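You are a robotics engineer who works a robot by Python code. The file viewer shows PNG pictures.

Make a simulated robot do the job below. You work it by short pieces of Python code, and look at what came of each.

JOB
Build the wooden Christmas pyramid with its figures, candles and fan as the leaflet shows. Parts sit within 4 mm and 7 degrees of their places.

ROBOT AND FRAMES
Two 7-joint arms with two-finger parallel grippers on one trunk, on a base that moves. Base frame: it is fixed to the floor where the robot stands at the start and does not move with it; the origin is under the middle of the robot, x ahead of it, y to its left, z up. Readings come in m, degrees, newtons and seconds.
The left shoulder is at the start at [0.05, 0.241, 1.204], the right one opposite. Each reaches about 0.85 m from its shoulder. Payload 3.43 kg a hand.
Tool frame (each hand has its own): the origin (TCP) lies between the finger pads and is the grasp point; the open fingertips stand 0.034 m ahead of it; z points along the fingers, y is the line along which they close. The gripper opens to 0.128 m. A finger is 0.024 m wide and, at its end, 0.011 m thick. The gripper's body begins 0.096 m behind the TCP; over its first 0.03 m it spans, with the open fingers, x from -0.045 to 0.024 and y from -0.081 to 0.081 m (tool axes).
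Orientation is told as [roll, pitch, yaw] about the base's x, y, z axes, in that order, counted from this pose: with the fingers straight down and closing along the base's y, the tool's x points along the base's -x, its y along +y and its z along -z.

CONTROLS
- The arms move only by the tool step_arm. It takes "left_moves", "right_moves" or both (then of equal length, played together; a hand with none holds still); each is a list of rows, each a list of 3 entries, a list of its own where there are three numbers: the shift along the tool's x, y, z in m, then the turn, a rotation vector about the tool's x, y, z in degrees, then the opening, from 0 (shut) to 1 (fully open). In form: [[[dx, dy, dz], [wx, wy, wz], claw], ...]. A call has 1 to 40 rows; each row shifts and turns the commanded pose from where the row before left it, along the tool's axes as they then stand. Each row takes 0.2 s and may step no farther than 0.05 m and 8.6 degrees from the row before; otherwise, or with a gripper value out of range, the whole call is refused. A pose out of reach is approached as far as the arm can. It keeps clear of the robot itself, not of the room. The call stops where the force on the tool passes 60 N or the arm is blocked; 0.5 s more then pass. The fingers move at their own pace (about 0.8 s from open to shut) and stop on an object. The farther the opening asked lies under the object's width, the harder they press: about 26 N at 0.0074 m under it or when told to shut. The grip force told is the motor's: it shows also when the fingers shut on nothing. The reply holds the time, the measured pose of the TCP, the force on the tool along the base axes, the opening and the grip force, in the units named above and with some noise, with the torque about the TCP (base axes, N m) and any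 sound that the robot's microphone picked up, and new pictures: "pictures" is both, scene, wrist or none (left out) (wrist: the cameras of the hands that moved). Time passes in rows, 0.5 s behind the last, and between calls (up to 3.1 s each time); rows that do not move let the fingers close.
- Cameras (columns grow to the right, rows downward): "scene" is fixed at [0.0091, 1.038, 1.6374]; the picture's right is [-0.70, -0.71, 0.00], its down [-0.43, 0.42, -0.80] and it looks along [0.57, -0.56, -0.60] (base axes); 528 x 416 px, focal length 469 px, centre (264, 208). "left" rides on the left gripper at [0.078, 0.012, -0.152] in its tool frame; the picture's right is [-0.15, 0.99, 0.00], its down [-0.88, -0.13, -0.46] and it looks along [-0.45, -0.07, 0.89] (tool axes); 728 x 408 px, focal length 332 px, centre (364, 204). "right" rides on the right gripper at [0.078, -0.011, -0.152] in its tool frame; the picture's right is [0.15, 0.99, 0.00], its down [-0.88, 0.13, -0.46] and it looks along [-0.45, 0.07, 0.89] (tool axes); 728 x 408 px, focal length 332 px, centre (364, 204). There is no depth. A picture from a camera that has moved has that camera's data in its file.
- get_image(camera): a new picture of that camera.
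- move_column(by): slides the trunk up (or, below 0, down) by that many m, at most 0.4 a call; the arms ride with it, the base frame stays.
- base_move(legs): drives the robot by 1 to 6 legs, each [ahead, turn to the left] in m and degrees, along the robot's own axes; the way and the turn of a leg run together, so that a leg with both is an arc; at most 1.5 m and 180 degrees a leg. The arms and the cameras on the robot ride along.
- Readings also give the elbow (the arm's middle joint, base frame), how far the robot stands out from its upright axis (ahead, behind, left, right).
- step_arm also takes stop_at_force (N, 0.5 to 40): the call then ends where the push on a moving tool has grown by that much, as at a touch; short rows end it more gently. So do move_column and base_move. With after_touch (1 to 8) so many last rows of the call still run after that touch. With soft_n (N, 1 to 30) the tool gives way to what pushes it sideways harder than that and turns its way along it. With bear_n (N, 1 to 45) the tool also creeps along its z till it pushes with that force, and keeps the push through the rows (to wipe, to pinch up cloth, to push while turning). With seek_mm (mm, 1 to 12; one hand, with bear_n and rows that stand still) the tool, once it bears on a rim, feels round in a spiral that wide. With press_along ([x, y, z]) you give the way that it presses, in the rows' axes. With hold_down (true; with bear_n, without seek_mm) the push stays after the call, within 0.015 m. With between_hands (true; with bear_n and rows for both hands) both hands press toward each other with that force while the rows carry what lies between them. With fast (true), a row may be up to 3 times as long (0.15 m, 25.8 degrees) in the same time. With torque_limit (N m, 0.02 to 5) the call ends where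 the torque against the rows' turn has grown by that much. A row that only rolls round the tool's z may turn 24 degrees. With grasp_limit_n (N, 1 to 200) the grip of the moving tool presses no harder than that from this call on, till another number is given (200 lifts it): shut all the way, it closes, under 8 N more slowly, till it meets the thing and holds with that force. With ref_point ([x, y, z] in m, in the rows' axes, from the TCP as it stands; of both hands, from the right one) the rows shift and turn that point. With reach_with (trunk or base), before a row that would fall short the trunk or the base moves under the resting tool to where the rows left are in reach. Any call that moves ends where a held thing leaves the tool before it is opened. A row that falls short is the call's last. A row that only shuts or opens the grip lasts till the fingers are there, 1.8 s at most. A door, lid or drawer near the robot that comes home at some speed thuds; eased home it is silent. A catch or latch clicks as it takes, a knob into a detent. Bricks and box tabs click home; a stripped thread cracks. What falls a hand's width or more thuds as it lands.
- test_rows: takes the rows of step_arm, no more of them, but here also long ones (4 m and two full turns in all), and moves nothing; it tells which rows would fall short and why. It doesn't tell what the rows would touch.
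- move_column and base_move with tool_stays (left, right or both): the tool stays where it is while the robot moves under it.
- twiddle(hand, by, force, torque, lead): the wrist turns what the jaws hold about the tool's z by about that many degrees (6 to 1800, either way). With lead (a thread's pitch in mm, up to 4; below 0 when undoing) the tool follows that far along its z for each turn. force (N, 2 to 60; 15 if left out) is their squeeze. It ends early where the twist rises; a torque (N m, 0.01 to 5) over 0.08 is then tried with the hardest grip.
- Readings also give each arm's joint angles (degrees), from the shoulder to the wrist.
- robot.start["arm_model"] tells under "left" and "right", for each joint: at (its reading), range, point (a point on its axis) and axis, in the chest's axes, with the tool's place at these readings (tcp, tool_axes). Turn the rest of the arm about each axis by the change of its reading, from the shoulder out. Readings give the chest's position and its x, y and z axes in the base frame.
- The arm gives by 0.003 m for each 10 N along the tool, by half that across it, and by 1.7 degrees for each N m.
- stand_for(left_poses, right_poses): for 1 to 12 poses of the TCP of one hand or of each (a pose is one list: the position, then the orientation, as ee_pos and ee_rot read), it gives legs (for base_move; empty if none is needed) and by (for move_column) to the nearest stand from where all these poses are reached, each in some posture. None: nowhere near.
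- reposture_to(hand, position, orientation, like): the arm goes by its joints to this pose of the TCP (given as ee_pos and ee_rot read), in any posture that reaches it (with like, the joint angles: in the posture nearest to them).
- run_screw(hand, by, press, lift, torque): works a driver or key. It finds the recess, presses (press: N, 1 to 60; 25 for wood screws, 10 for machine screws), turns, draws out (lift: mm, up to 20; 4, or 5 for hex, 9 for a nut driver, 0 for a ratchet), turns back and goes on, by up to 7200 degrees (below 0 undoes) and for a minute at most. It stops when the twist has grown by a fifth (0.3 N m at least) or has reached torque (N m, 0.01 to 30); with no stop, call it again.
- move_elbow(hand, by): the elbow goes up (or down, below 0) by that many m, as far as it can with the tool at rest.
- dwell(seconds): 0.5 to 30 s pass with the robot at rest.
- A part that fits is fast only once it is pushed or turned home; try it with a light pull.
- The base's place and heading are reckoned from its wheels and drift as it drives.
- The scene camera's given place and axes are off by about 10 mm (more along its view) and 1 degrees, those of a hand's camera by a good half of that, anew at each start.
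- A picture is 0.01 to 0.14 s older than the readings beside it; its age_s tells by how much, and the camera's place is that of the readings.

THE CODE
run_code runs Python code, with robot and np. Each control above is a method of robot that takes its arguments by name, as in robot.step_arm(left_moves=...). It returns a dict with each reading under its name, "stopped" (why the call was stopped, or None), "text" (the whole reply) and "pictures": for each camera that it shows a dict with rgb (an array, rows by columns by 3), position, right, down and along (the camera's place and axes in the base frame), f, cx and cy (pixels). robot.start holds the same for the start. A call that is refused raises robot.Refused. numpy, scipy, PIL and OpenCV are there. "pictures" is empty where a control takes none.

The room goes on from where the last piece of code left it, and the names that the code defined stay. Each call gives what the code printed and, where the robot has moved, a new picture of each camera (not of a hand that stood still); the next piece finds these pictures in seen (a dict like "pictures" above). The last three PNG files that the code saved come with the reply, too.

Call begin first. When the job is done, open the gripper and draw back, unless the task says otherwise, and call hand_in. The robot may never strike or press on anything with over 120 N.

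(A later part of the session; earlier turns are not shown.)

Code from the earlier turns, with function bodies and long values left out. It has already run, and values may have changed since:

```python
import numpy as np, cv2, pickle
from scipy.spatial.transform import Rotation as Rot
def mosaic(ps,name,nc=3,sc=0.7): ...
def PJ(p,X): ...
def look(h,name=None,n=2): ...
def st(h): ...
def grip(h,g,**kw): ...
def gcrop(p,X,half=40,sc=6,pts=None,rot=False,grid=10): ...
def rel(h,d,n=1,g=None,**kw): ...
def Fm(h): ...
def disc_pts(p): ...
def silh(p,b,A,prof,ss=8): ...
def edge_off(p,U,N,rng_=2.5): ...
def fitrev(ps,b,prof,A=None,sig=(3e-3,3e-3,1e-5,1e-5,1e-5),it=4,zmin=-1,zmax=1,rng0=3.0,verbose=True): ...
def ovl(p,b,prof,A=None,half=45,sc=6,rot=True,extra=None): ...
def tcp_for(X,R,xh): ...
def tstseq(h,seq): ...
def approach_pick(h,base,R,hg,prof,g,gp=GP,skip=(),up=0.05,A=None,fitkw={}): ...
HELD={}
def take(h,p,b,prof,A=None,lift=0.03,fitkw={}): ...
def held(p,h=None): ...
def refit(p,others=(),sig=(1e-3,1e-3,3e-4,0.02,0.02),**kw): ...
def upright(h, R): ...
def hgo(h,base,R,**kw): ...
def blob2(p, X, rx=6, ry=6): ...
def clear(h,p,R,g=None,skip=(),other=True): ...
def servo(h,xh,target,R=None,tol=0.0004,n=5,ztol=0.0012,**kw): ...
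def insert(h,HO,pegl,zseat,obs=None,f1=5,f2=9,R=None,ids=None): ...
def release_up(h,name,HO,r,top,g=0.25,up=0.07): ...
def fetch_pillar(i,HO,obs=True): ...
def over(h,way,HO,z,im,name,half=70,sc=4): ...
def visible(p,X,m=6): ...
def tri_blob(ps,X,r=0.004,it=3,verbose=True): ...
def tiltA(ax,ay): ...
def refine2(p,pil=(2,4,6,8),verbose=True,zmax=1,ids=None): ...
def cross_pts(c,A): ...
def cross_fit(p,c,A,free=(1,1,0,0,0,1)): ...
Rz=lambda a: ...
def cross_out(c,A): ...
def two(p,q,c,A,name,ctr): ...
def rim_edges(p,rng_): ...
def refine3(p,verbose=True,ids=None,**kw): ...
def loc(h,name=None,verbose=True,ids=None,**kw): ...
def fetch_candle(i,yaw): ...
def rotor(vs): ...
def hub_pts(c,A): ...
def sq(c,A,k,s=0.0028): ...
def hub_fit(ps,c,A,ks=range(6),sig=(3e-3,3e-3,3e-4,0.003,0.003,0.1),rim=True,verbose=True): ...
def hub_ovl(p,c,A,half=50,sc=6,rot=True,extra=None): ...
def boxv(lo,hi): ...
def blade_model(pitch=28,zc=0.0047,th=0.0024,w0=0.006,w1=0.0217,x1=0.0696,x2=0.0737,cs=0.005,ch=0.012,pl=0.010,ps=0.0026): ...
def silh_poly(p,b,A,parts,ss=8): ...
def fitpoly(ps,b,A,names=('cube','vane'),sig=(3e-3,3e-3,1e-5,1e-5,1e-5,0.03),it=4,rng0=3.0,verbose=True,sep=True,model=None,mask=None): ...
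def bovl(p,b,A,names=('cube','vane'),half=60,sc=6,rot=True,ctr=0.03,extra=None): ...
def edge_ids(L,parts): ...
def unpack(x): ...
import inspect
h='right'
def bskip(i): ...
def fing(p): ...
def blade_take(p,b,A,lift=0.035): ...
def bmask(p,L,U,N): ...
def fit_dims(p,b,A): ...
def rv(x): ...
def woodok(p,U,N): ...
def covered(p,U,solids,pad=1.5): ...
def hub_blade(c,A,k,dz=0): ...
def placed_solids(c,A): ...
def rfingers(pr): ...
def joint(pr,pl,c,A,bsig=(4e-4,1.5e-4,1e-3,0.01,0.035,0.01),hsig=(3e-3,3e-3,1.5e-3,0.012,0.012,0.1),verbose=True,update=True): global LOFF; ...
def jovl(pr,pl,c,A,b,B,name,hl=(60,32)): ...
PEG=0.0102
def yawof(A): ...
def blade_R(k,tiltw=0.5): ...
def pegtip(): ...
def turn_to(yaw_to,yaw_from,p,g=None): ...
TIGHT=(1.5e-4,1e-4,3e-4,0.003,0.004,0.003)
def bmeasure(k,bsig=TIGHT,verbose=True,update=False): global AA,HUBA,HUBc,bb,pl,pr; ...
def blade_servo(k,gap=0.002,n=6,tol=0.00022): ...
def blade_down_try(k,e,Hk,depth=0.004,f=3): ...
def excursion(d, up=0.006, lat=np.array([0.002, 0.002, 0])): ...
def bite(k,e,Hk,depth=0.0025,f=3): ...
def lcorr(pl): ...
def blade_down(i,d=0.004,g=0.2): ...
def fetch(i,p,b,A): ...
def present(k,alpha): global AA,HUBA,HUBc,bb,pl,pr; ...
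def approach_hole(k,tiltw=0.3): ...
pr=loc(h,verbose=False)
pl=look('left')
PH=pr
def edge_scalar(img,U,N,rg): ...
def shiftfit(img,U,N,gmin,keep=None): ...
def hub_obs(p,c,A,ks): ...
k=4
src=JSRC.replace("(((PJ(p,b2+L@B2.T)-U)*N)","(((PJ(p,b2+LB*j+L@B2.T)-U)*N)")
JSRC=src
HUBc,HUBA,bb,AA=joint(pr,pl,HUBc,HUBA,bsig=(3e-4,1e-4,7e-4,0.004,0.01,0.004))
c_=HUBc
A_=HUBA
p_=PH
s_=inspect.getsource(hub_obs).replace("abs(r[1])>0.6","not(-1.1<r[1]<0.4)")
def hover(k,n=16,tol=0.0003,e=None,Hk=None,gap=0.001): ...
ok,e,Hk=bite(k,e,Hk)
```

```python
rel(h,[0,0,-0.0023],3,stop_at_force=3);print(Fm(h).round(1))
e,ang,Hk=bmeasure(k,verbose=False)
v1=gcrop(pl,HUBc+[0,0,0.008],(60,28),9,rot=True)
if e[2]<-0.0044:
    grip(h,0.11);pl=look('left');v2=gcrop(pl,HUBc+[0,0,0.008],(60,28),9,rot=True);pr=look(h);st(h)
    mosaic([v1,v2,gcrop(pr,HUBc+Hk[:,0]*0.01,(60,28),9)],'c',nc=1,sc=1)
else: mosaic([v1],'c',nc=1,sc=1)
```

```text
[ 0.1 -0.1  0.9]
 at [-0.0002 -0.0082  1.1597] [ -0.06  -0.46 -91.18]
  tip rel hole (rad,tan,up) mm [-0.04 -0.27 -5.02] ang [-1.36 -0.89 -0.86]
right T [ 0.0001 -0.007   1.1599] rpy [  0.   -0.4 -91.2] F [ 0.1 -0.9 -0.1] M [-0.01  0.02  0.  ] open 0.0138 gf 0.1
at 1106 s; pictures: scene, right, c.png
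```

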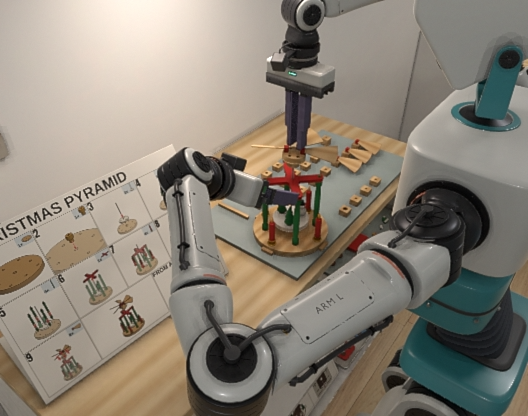

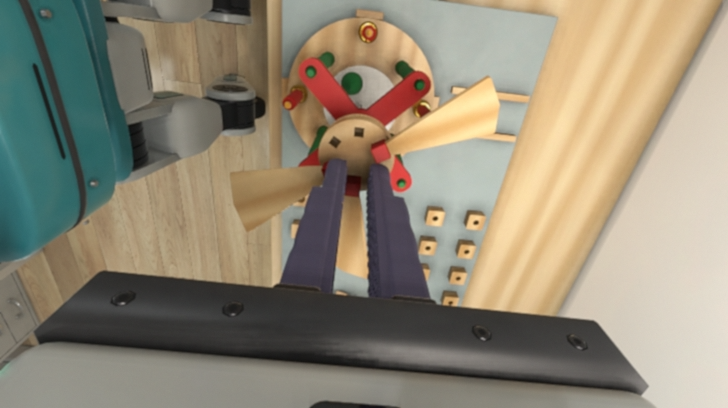

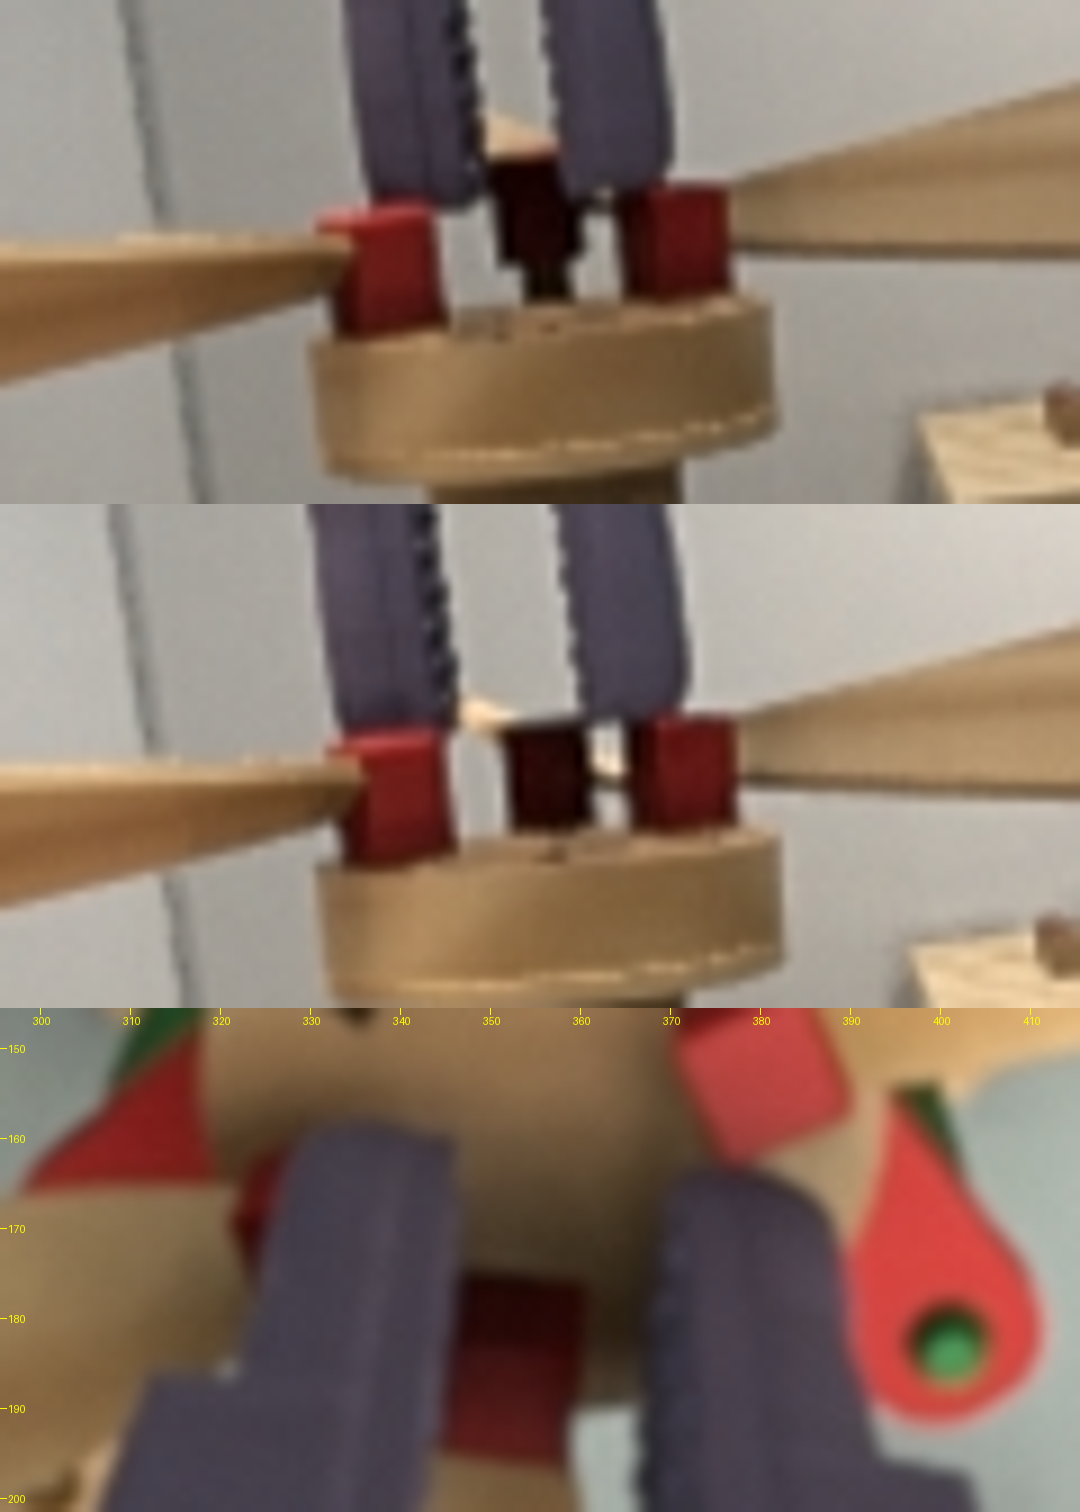

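```python
rel(h,[0,0,0.012],4);grip(h,0.25);rel(h,[0,0,0.03],3)
INHUB=[3,0,4]
pr=loc(h,verbose=False);pl=look('left');PH=pr
lcorr(pl);HUBc,HUBA=hub_fit([pr],HUBc,HUBA,ks=[1,2,5],rim=False,sig=(3e-3,3e-3,5e-4,0.003,0.003,0.1))
mosaic([gcrop(pl,HUBc,(110,40),5,rot=True),gcrop(pr,HUBc,(110,60),5)[:400],gcrop(pr,HUBc,(110,80),5)[400:]],'a',nc=1,sc=1)
turn_to(180,-91,[0.02,-0.03,1.205])
p,b,A=blade_down(3,d=0.0038);st(h)
mosaic([bovl(p,b,A,half=50,sc=6,rot=False,ctr=0.01,extra=fing(p))],'b',nc=1,sc=1)
```

```text
at [-0.0015 -0.0085  1.201 ] [ -0.03  -0.41 -91.14]
hub [-0.0012 -0.0012  1.1149] tilt [-1.88 -0.78] yaw 29.92 [('r', 1), ('r', 2), ('r', 5)] [] 0.12
refine3 n 0 32 dt [ 0.02 -1.43 -0.8 ] dR [-0.03 -0.01  0.01] res - 0.06
 at [ 0.0708 -0.3252  1.0002] [  -0.04    2.   -179.49]
blade [ 0.0642 -0.3262  0.908 ] rpy [ -0.03   2.   179.26] n [160] med 0.1 grow [-0.12]
refine3 n 0 0 dt [0. 0. 0.] dR [0. 0. 0.] res - -
 at [ 0.0724 -0.3239  0.9605] [ -0.26   1.94 179.99]
blade [ 0.0636 -0.3243  0.908 ] rpy [ -0.03   2.   179.26] n [144] med 0.1 grow [-0.23]
refine3 n 0 3 dt [ 0.1  -0.63 -1.34] dR [-0.03 -0.01 -0.  ] res - 0.07
 at [ 0.0717 -0.3226  0.952 ] [ -0.13   2.03 179.01]
blade [ 0.0649 -0.3251  0.908 ] rpy [   0.      2.   -179.97] n [149] med 0.04 grow [-0.03]
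  err in hand [0.   2.69 1.51]
refine3 n 0 0 dt [0. 0. 0.] dR [0. 0. 0.] res - -
 at [ 0.071  -0.3238  0.9528] [ -0.1    2.04 178.97]
blade [ 0.0628 -0.3241  0.908 ] rpy [ -0.01   2.   179.57] n [147] med 0.14 grow [-0.08]
  err in hand [-1.54  0.48  2.36]
refine3 n 0 0 dt [0. 0. 0.] dR [0. 0. 0.] res - -
 at [ 0.0708 -0.3244  0.9502] [ -0.12   2.04 179.02]
blade [ 0.0641 -0.3245  0.908 ] rpy [ -0.04   2.   178.73] n [126] med 0.11 grow [-0.21]
  err in hand [ 0.07  0.23 -0.23]
right T [ 0.0709 -0.3254  0.9508] rpy [ -0.1   2.  178.9] F [-0.6 -0.4  0.7] M [ 0.    0.   -0.06] open 0.0258 gf 0.0
at 1131 s; pictures: scene, right, a.png, b.png
```

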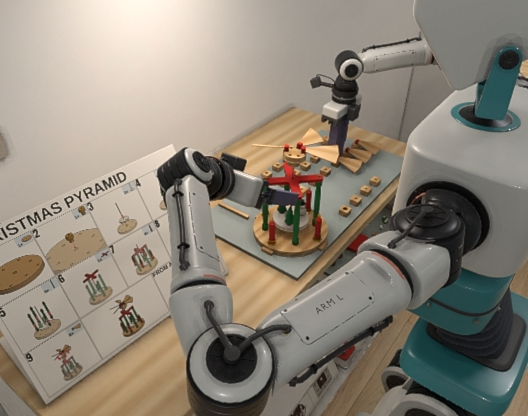

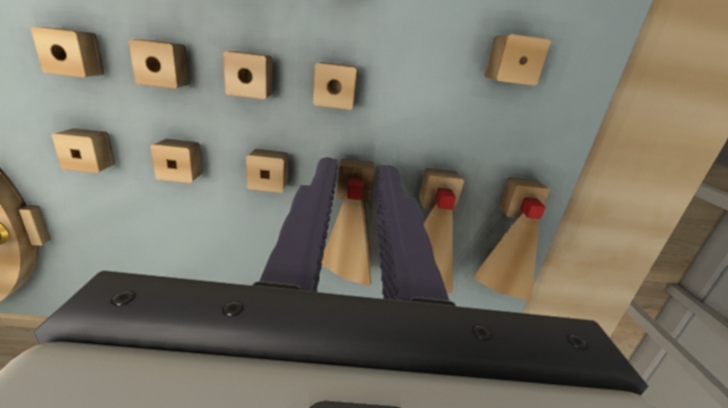

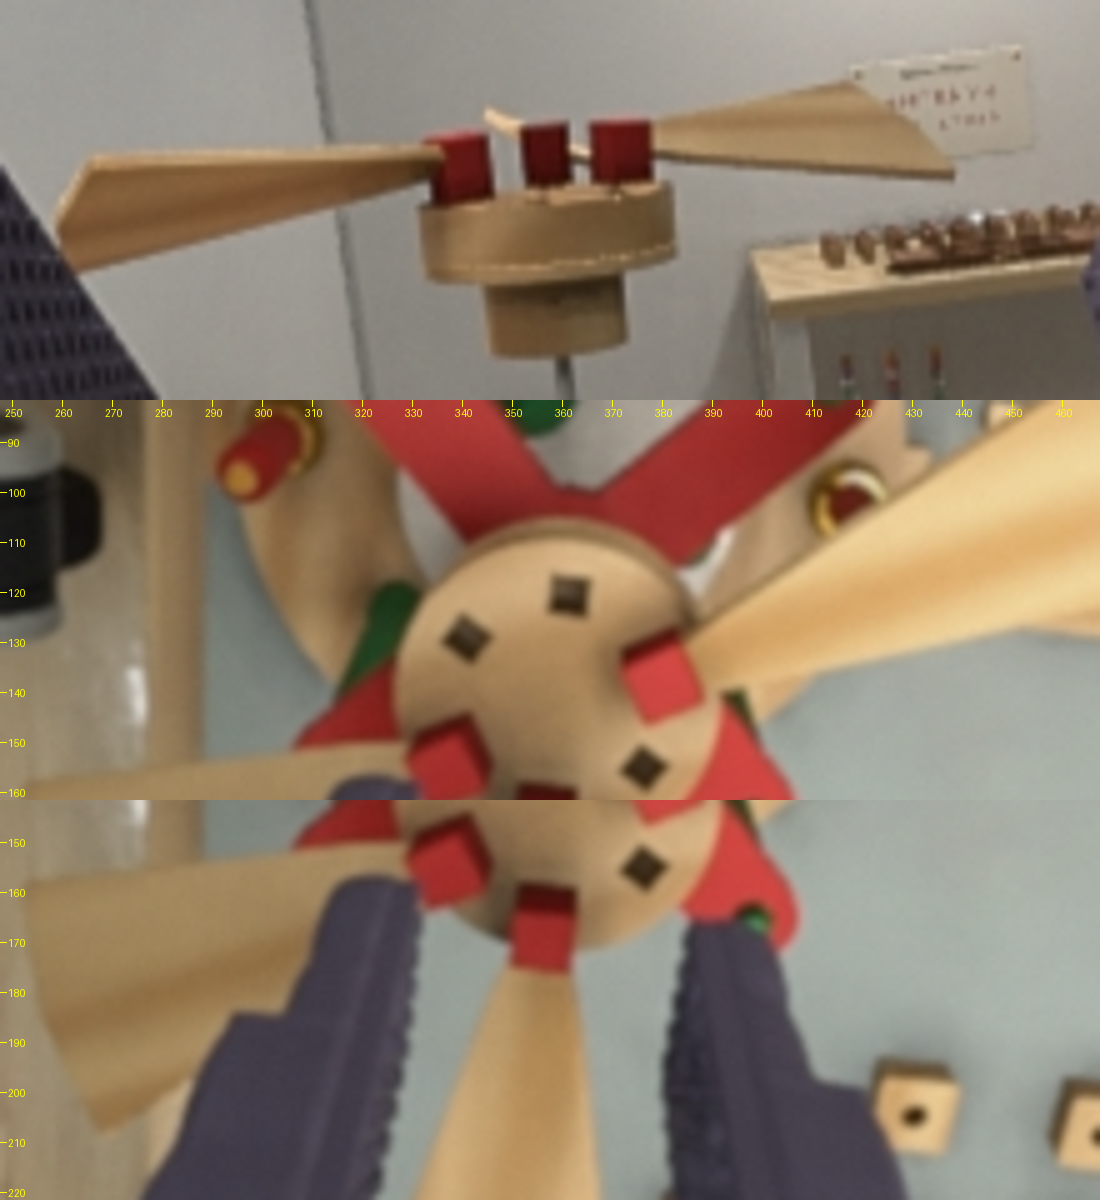

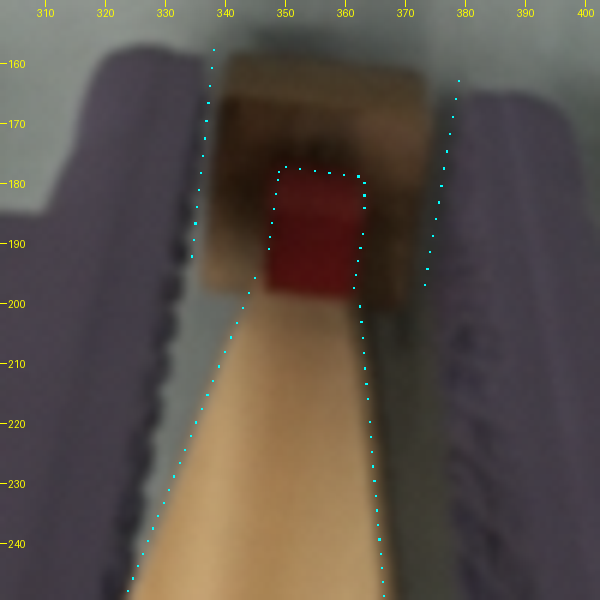

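```python
BIAS=np.array([0.0005,-0.00003,-0.002])
p2=fetch(3,p,b,A)
k=5;present(k,-30)
jovl(pr,pl,HUBc,HUBA,bb,AA,'c',hl=(70,45))
```

```text
right T [ 0.071  -0.3254  0.9509] rpy [ -0.2   2.1 178.8] F [ 0.3 -0.5  0.4] M [-0.01 -0.03  0.03] open 0.009 gf 25.6
force [-0.3 -0.3 -0.7]
force [ 0.  -0.5 -0.9]
right T [ 0.0715 -0.3255  0.9847] rpy [ -0.2   2.1 178.8] F [ 0.4  0.8 -0.5] M [ 0.02 -0.01  0.02] open 0.0089 gf 26.1
 at [ 0.0709 -0.3242  0.9848] [ -0.18   2.09 178.9 ]
inhand [-0.0077 -0.      0.04  ]
 at [ 0.0067 -0.0065  1.1913] [ -0.28   0.01 -30.02]
hub [-0.0009 -0.0012  1.1146] tilt [-1.67 -1.65] yaw 30.01 [1, 2, 5] n [53, 93, 86, 7] maxres 0.08
 blade inhand mm [-7.65 -0.07 40.1 ] d [-0.07 -0.04 -0.13] [-0.2   0.21  0.3 ] loff [0.57 0.46 0.23] [ 0.    0.01 -0.  ] grow [ 0.04 -0.03]
at 1151 s; pictures: scene, right, c.png
```

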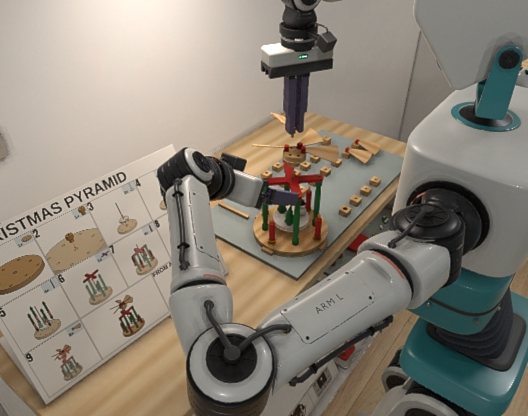

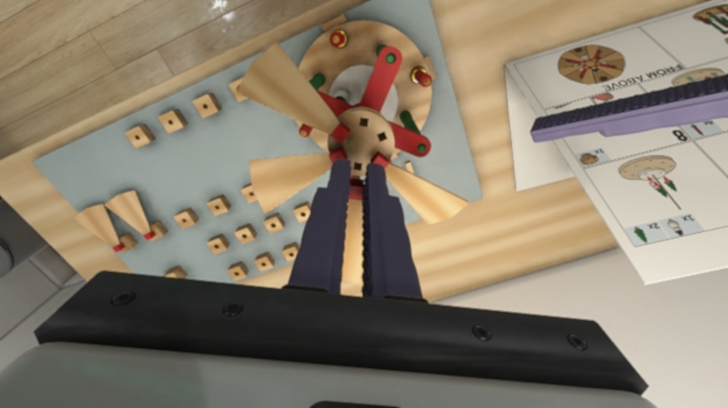

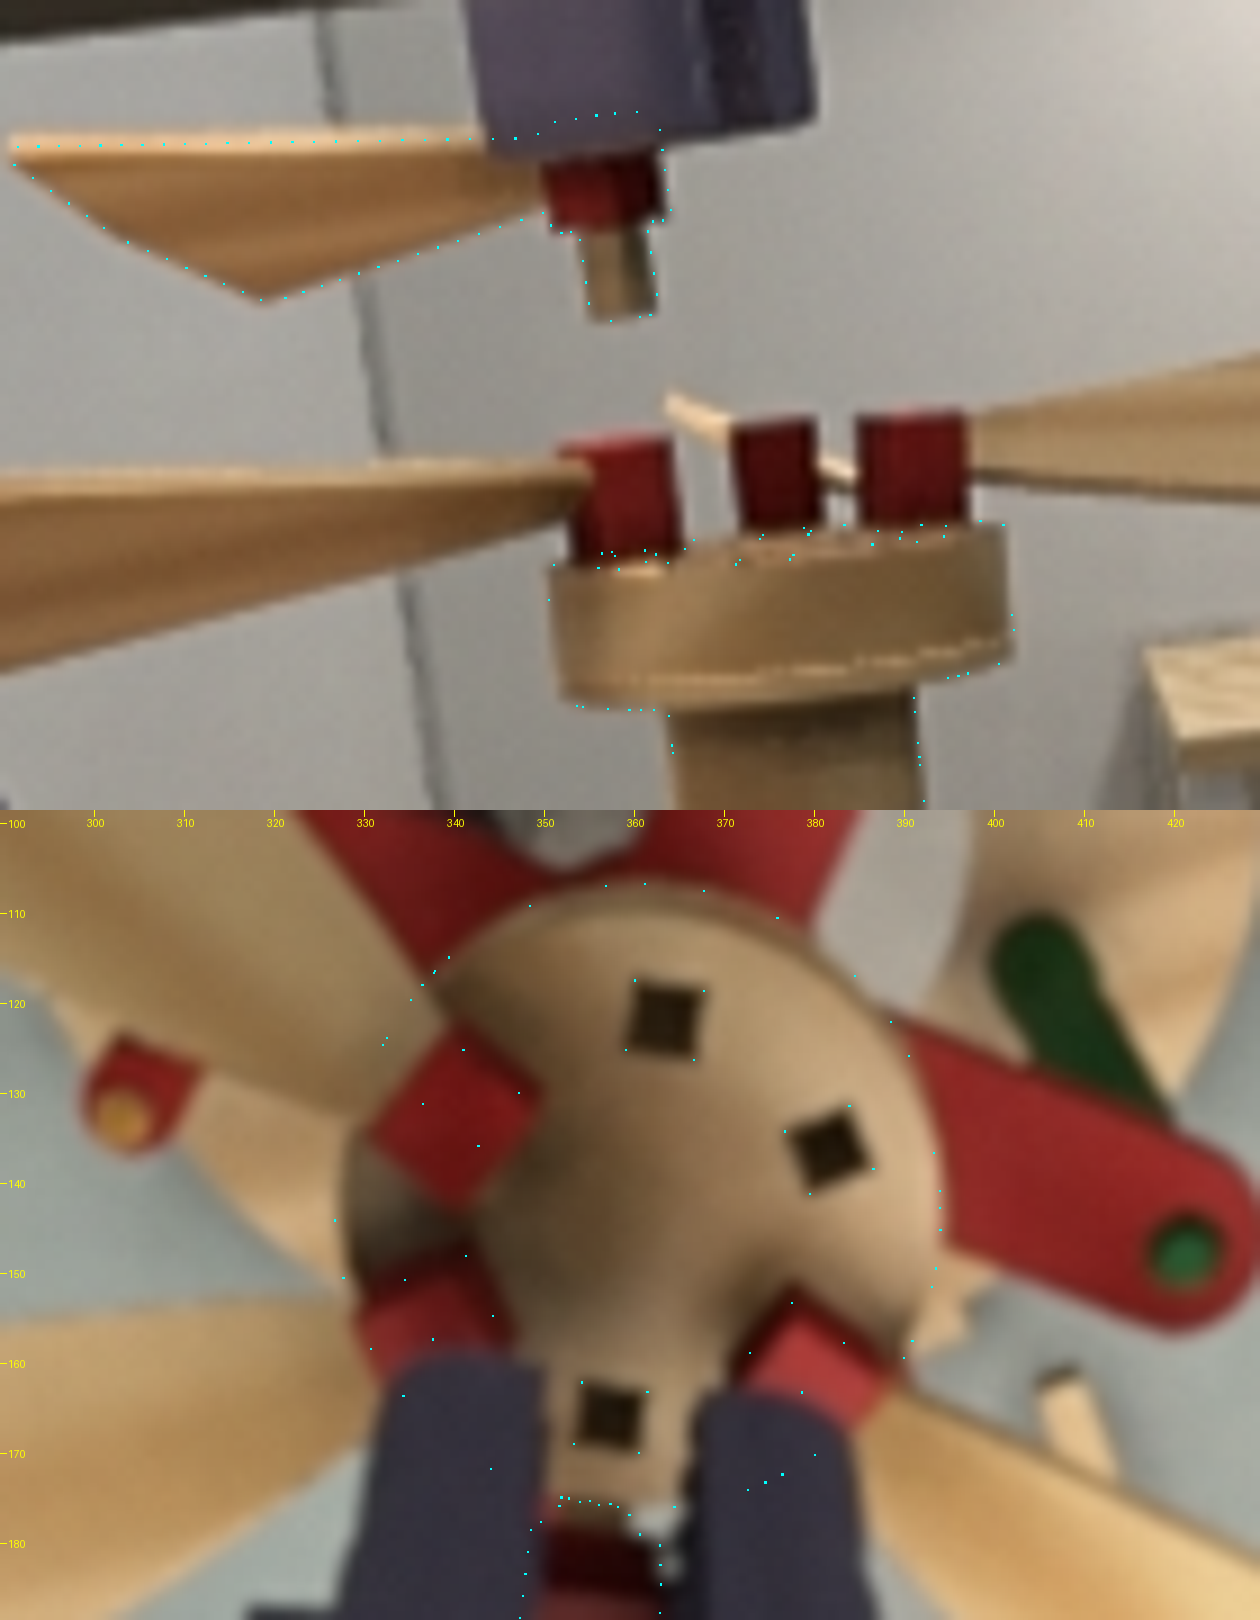

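```python
HS_T=(3e-3,3e-3,7e-4,0.002,0.002,0.0015);HS_L=(3e-3,3e-3,7e-4,0.02,0.02,0.05)
def bmeasure(k,bsig=TIGHT,verbose=True,update=False,hsig=HS_T):
    global HUBc,HUBA,bb,AA,pr,pl
    pr=loc(h,verbose=False);pl=look('left')
    HUBc,HUBA,bb,AA=joint(pr,pl,HUBc,HUBA,bsig=bsig,verbose=verbose,update=update,hsig=hsig)
    tip=bb+AA@[0,0,-PEG];Hk=HUBA@Rz(60*k);e=(tip-hub_pts(HUBc,HUBA)[k])@Hk
    ang=np.degrees(Rot.from_matrix(Hk.T@AA).as_rotvec());print('  tip rel hole (rad,tan,up) mm',(e*1e3).round(2),'ang',ang.round(2))
    return e,ang,Hk
def bite(k,e,Hk,depth=0.0022,f=3):
    dz=e[2]+depth;n=max(1,int(np.ceil(dz/0.001)))
    r=rel(h,-Hk[:,2]*dz,n,stop_at_force=f);F=Fm(h);print('F',F.round(1))
    e,ang,Hk=bmeasure(k,verbose=True,hsig=HS_L)
    return e[2]<-0.0008,e,Hk
def hover(k,n=20,tol=0.00036,e=None,Hk=None,gap=0.001):
    down=False
    for i in range(n):
        if e is None or i>0: e,ang,Hk=bmeasure(k,verbose=False)
        lat=max(abs(e[0]),abs(e[1]))
        if e[2]<-0.0008 or (down and lat<tol and e[2]<0.0019): return True,e,Hk
        if i==n-1: break
        d=-e*np.where(np.abs(e)<0.0012,0.3,0.7)
        if e[2]>0.0019: d[2]=gap-e[2];down=True
        else: d[2]=0.0028-e[2];down=False
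        rel(h,Hk@d,2)
    return False,e,Hk
e,ang,Hk=approach_hole(k,0.8)
ok,e,Hk=hover(k,e=e,Hk=Hk)
if ok: ok,e,Hk=bite(k,e,Hk)
print(ok)
jovl(pr,pl,HUBc,HUBA,bb,AA,'a',hl=(60,40))
```

```text
at [ 0.0074 -0.0059  1.1713] [  1.83  -0.4  -30.11]
hub [-0.0008 -0.0011  1.1147] tilt [-1.7  -1.64] yaw 30.03 [1, 2] n [54, 92, 105, 6] maxres 0.15
 blade inhand mm [-7.63 -0.08 40.21] d [-0.02 -0.02 -0.1 ] [-0.29  0.27 -0.04] loff [0.63 0.13 0.36] [ 0.01 -0.01  0.01] grow [ 0.07 -0.19]
  tip rel hole (rad,tan,up) mm [0.38 1.64 5.98] ang [-0.86  0.69 -0.18]
 at [ 0.0067 -0.0075  1.1649] [  1.81  -0.45 -30.09]
  tip rel hole (rad,tan,up) mm [ 0.82 -0.39 -0.92] ang [-0.63  0.43 -0.19]
F [ 0.3  0.7 -0.5]
 at [ 0.0068 -0.0076  1.1642] [  1.83  -0.43 -30.09]
hub [-0.0005 -0.0013  1.1152] tilt [-1.07 -2.07] yaw 30.21 [1, 2] n [54, 95, 58, 3] maxres 0.08
 blade inhand mm [-7.64 -0.08 40.32] d [-0.01 -0.02 -0.21] [-0.07  0.25 -0.07] loff [0.64 0.24 0.73] [-0.   -0.01  0.02] grow [ 0.05 -0.13]
  tip rel hole (rad,tan,up) mm [ 0.39 -0.48 -1.38] ang [-0.69 -0.12 -0.37]
True
at 1158 s; pictures: scene, right, a.png
```

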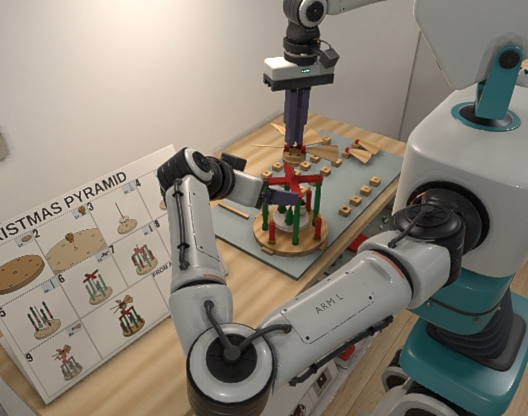

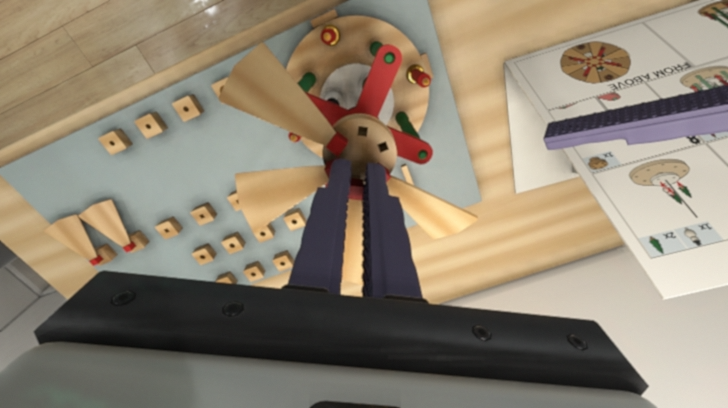

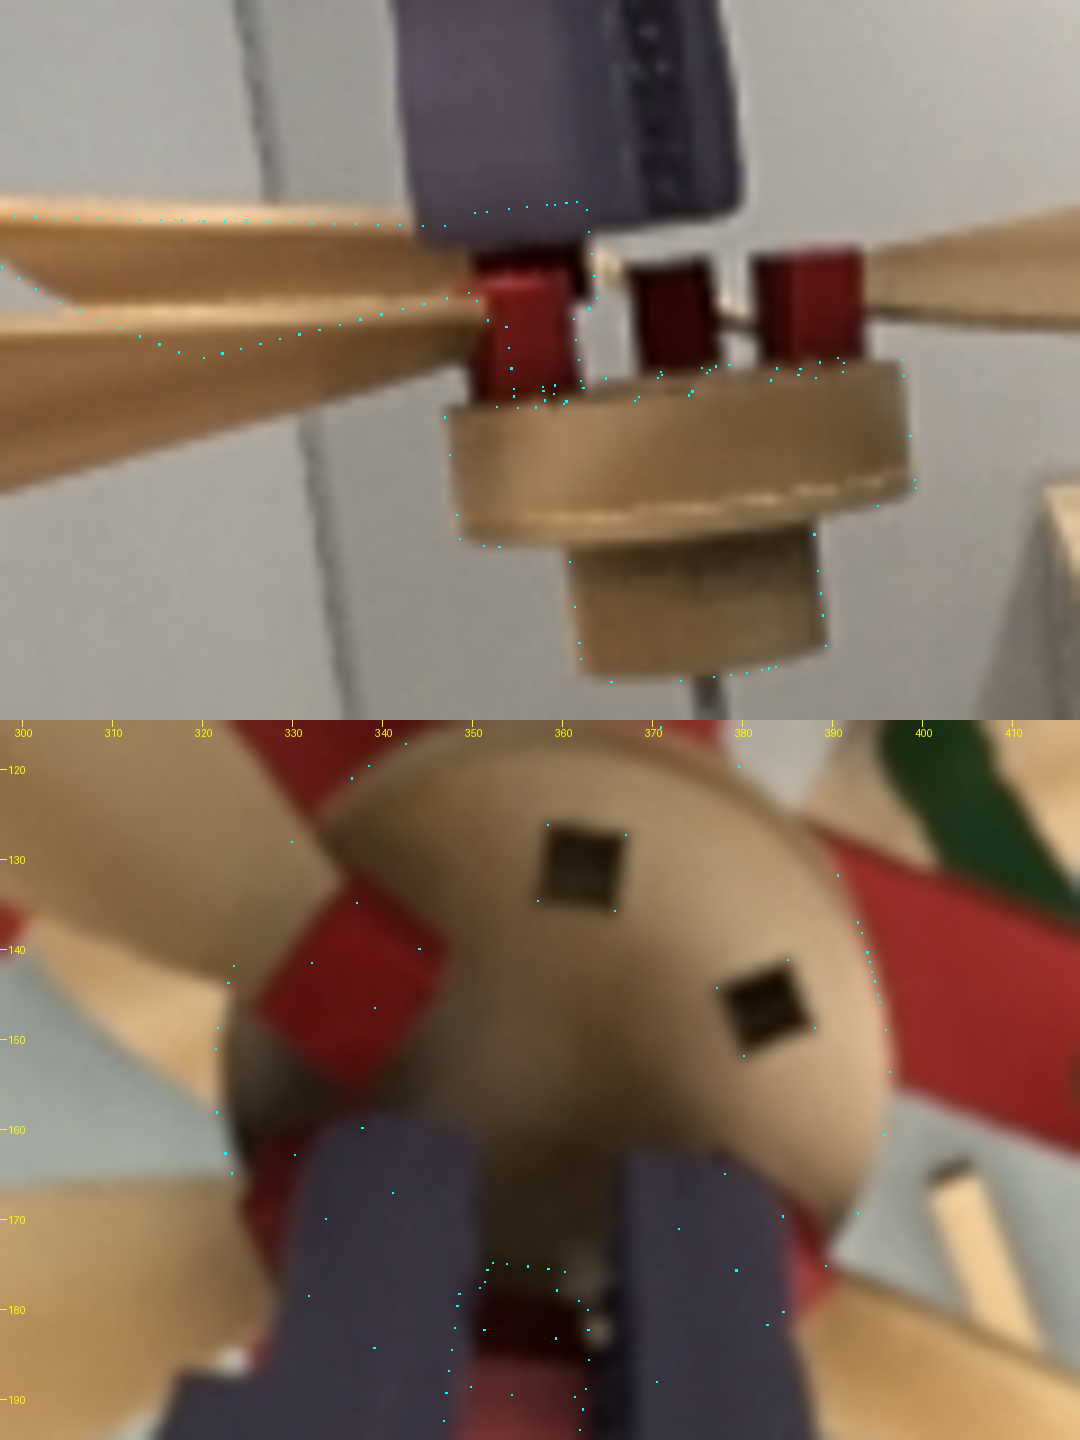

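```python
ok,e,Hk=bite(k,e,Hk,depth=0.0044)
jovl(pr,pl,HUBc,HUBA,bb,AA,'b',hl=(60,40))
```

```text
F [ 0.3  0.4 -0.1]
 at [ 0.0054 -0.0079  1.1618] [  1.88  -0.42 -30.07]
hub [-0.0016 -0.0019  1.1151] tilt [-1.3 -2.6] yaw 29.85 [1, 2] n [57, 87, 55, 5] maxres 0.05
 blade inhand mm [-7.57 -0.08 40.97] d [-0.08 -0.01 -0.87] [-0.05  0.23 -0.04] loff [0.49 0.21 0.64] [-0.   -0.01  0.01] grow [ 0.08 -0.12]
  tip rel hole (rad,tan,up) mm [-0.1  -0.33 -4.3 ] ang [-1.19 -0.19  0.03]
at 1160 s; pictures: scene, b.png
```

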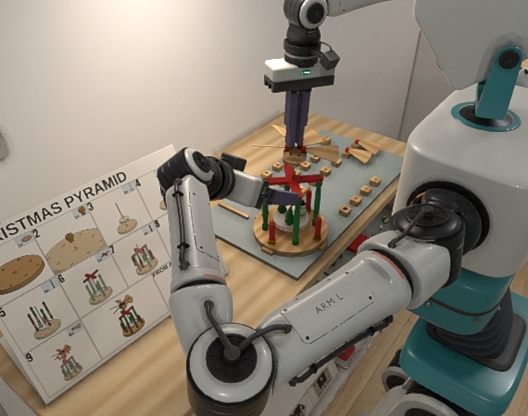

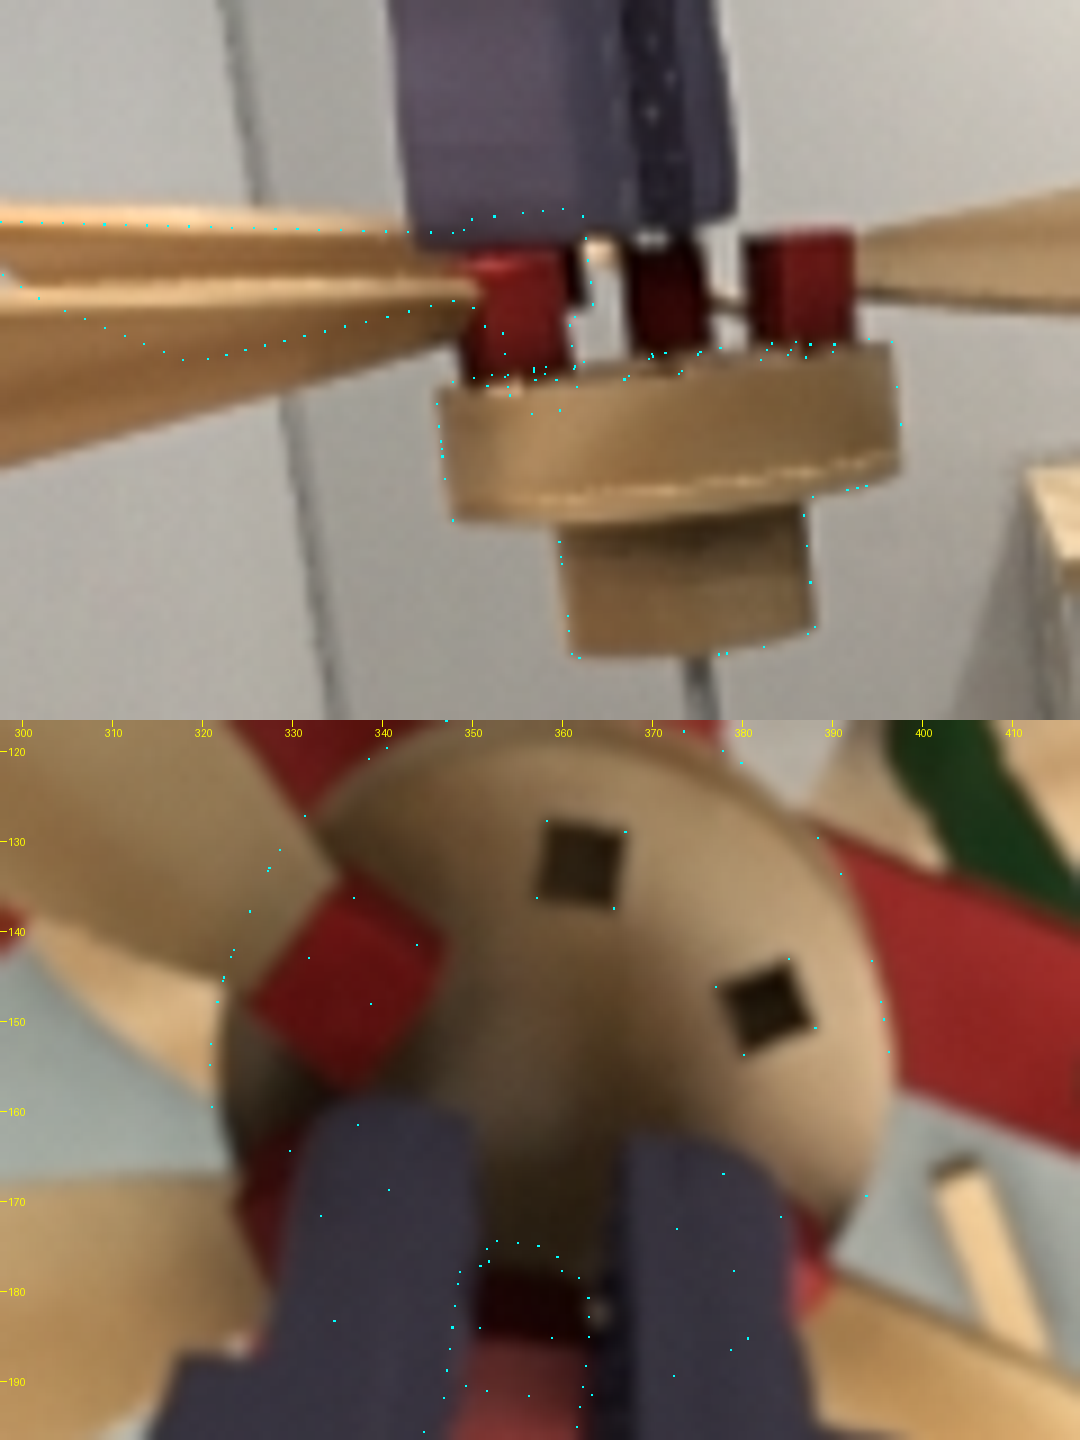

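```python
def drop_in(k,dz,name):
    global pl,pr
    if dz>0: rel(h,[0,0,-dz],1,stop_at_force=3)
    print(Fm(h).round(1))
    pl=look('left');v1=gcrop(pl,HUBc+[0,0,0.008],(70,28),8,rot=True)
    grip(h,0.11);pl=look('left');v2=gcrop(pl,HUBc+[0,0,0.008],(70,28),8,rot=True);pr=look(h);st(h)
    mosaic([v1,v2,gcrop(pr,hub_pts(HUBc,HUBA)[k],(70,28),8)],name,nc=1,sc=1)
drop_in(k,0.001,'c')
```

```text
[-0.9  0.2  0.5]
right T [ 0.0079 -0.0081  1.1592] rpy [  1.9  -0.7 -30.2] F [-0.7  0.2 -0.4] M [-0.01 -0.01 -0.01] open 0.0142 gf 0.1
at 1164 s; pictures: scene, right, c.png
```

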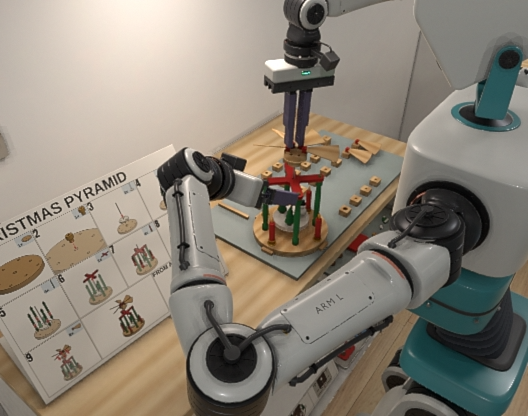

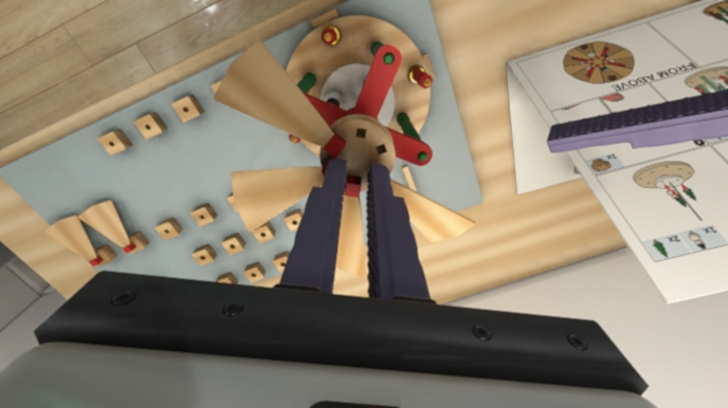

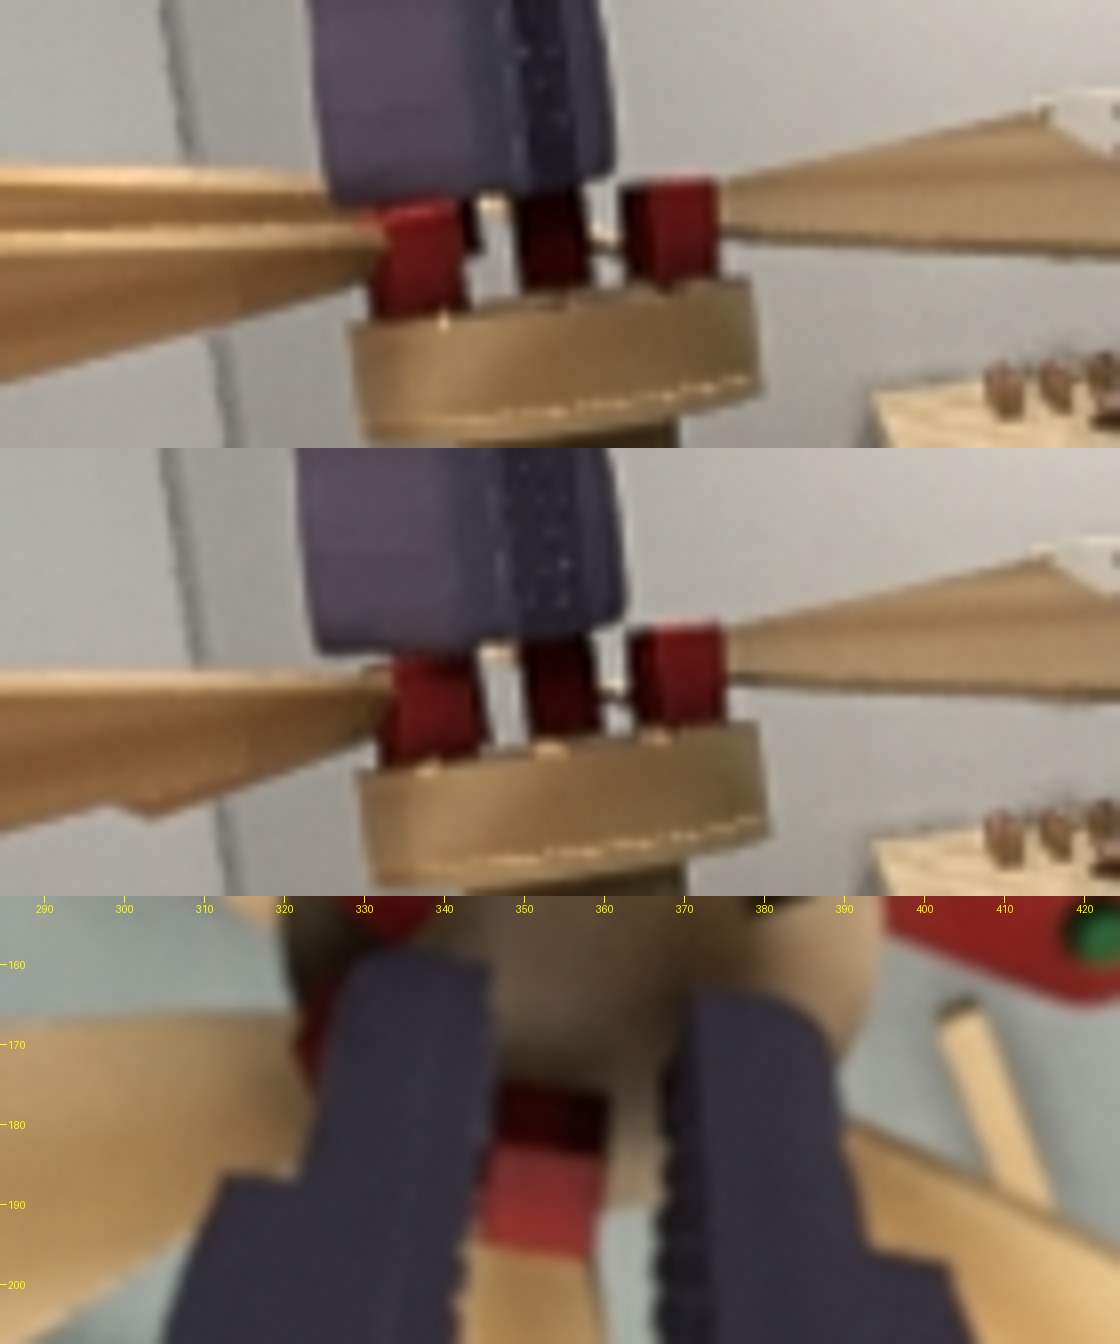

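```python
rel(h,[0,0,0.012],4);grip(h,0.25);rel(h,[0,0,0.03],3)
INHUB=[3,0,4,5]
pr=loc(h,verbose=False);pl=look('left');PH=pr
lcorr(pl);HUBc,HUBA=hub_fit([pr,pl],HUBc,HUBA,ks=[1,2],sig=(3e-3,3e-3,5e-4,0.02,0.02,0.1))
mosaic([gcrop(pl,HUBc,(110,40),5,rot=True),gcrop(pr,HUBc,(110,80),5)[:400],gcrop(pr,HUBc,(110,80),5)[400:]],'a',nc=1,sc=1)
turn_to(180,-30,[0.02,-0.03,1.205])
p,b,A=blade_down(4,d=0.0036);st(h)
mosaic([bovl(p,b,A,half=50,sc=6,rot=False,ctr=0.01,extra=fing(p))],'b',nc=1,sc=1)
```

```text
at [ 0.0058 -0.0089  1.2022] [  1.85  -0.75 -30.06]
hub [-0.0009 -0.0032  1.1145] tilt [ 1.37 -3.88] yaw 28.52 [('r', 1), ('r', 2)] [64, 114] 0.09
refine3 n 0 0 dt [0. 0. 0.] dR [0. 0. 0.] res - -
 at [ 0.0684 -0.3815  0.9996] [  -0.09    2.04 -179.92]
blade [ 0.0637 -0.384   0.908 ] rpy [ -0.03   2.   179.16] n [179] med 0.09 grow [-0.01]
refine3 n 0 0 dt [0. 0. 0.] dR [0. 0. 0.] res - -
 at [ 0.0698 -0.3863  0.9611] [ -0.29   2.32 179.63]
blade [ 0.0635 -0.3854  0.908 ] rpy [ -0.03   2.   179.13] n [174] med 0.11 grow [-0.02]
refine3 n 0 0 dt [0. 0. 0.] dR [0. 0. 0.] res - -
 at [ 0.0698 -0.3851  0.9536] [ -0.35   2.31 179.24]
blade [ 0.0636 -0.3841  0.908 ] rpy [ -0.03   2.   179.18] n [153] med 0.08 grow [-0.11]
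  err in hand [ 0.21 -0.69  2.93]
refine3 n 0 0 dt [0. 0. 0.] dR [0. 0. 0.] res - -
 at [ 0.0706 -0.3874  0.9515] [ -0.3    2.29 179.18]
blade [ 0.0637 -0.386   0.908 ] rpy [ -0.03   2.   179.01] n [140] med 0.09 grow [-0.06]
  err in hand [-0.34 -1.15  0.83]
refine3 n 0 0 dt [0. 0. 0.] dR [0. 0. 0.] res - -
 at [ 0.071  -0.3847  0.951 ] [ -0.27   2.27 179.2 ]
blade [ 0.0634 -0.3839  0.908 ] rpy [ -0.03   2.   179.19] n [137] med 0.09 grow [-0.15]
  err in hand [-0.94 -0.59  0.32]
refine3 n 0 0 dt [0. 0. 0.] dR [0. 0. 0.] res - -
 at [ 0.0701 -0.3843  0.95  ] [ -0.25   2.25 179.23]
blade [ 0.0631 -0.3843  0.908 ] rpy [ -0.03   2.   179.09] n [136] med 0.09 grow [-0.19]
  err in hand [-0.31  0.33 -0.62]
refine3 n 0 0 dt [0. 0. 0.] dR [0. 0. 0.] res - -
 at [ 0.0693 -0.3829  0.9505] [ -0.24   2.24 179.22]
blade [ 0.0633 -0.3837  0.908 ] rpy [ -0.03   2.   179.23] n [147] med 0.11 grow [-0.19]
  err in hand [ 0.64  1.01 -0.14]
right T [ 0.07   -0.3841  0.9509] rpy [ -0.2   2.2 179.2] F [-0.2 -0.2 -0.3] M [0.01 0.02 0.02] open 0.0259 gf 0.1
at 1188 s; pictures: scene, right, a.png, b.png
```

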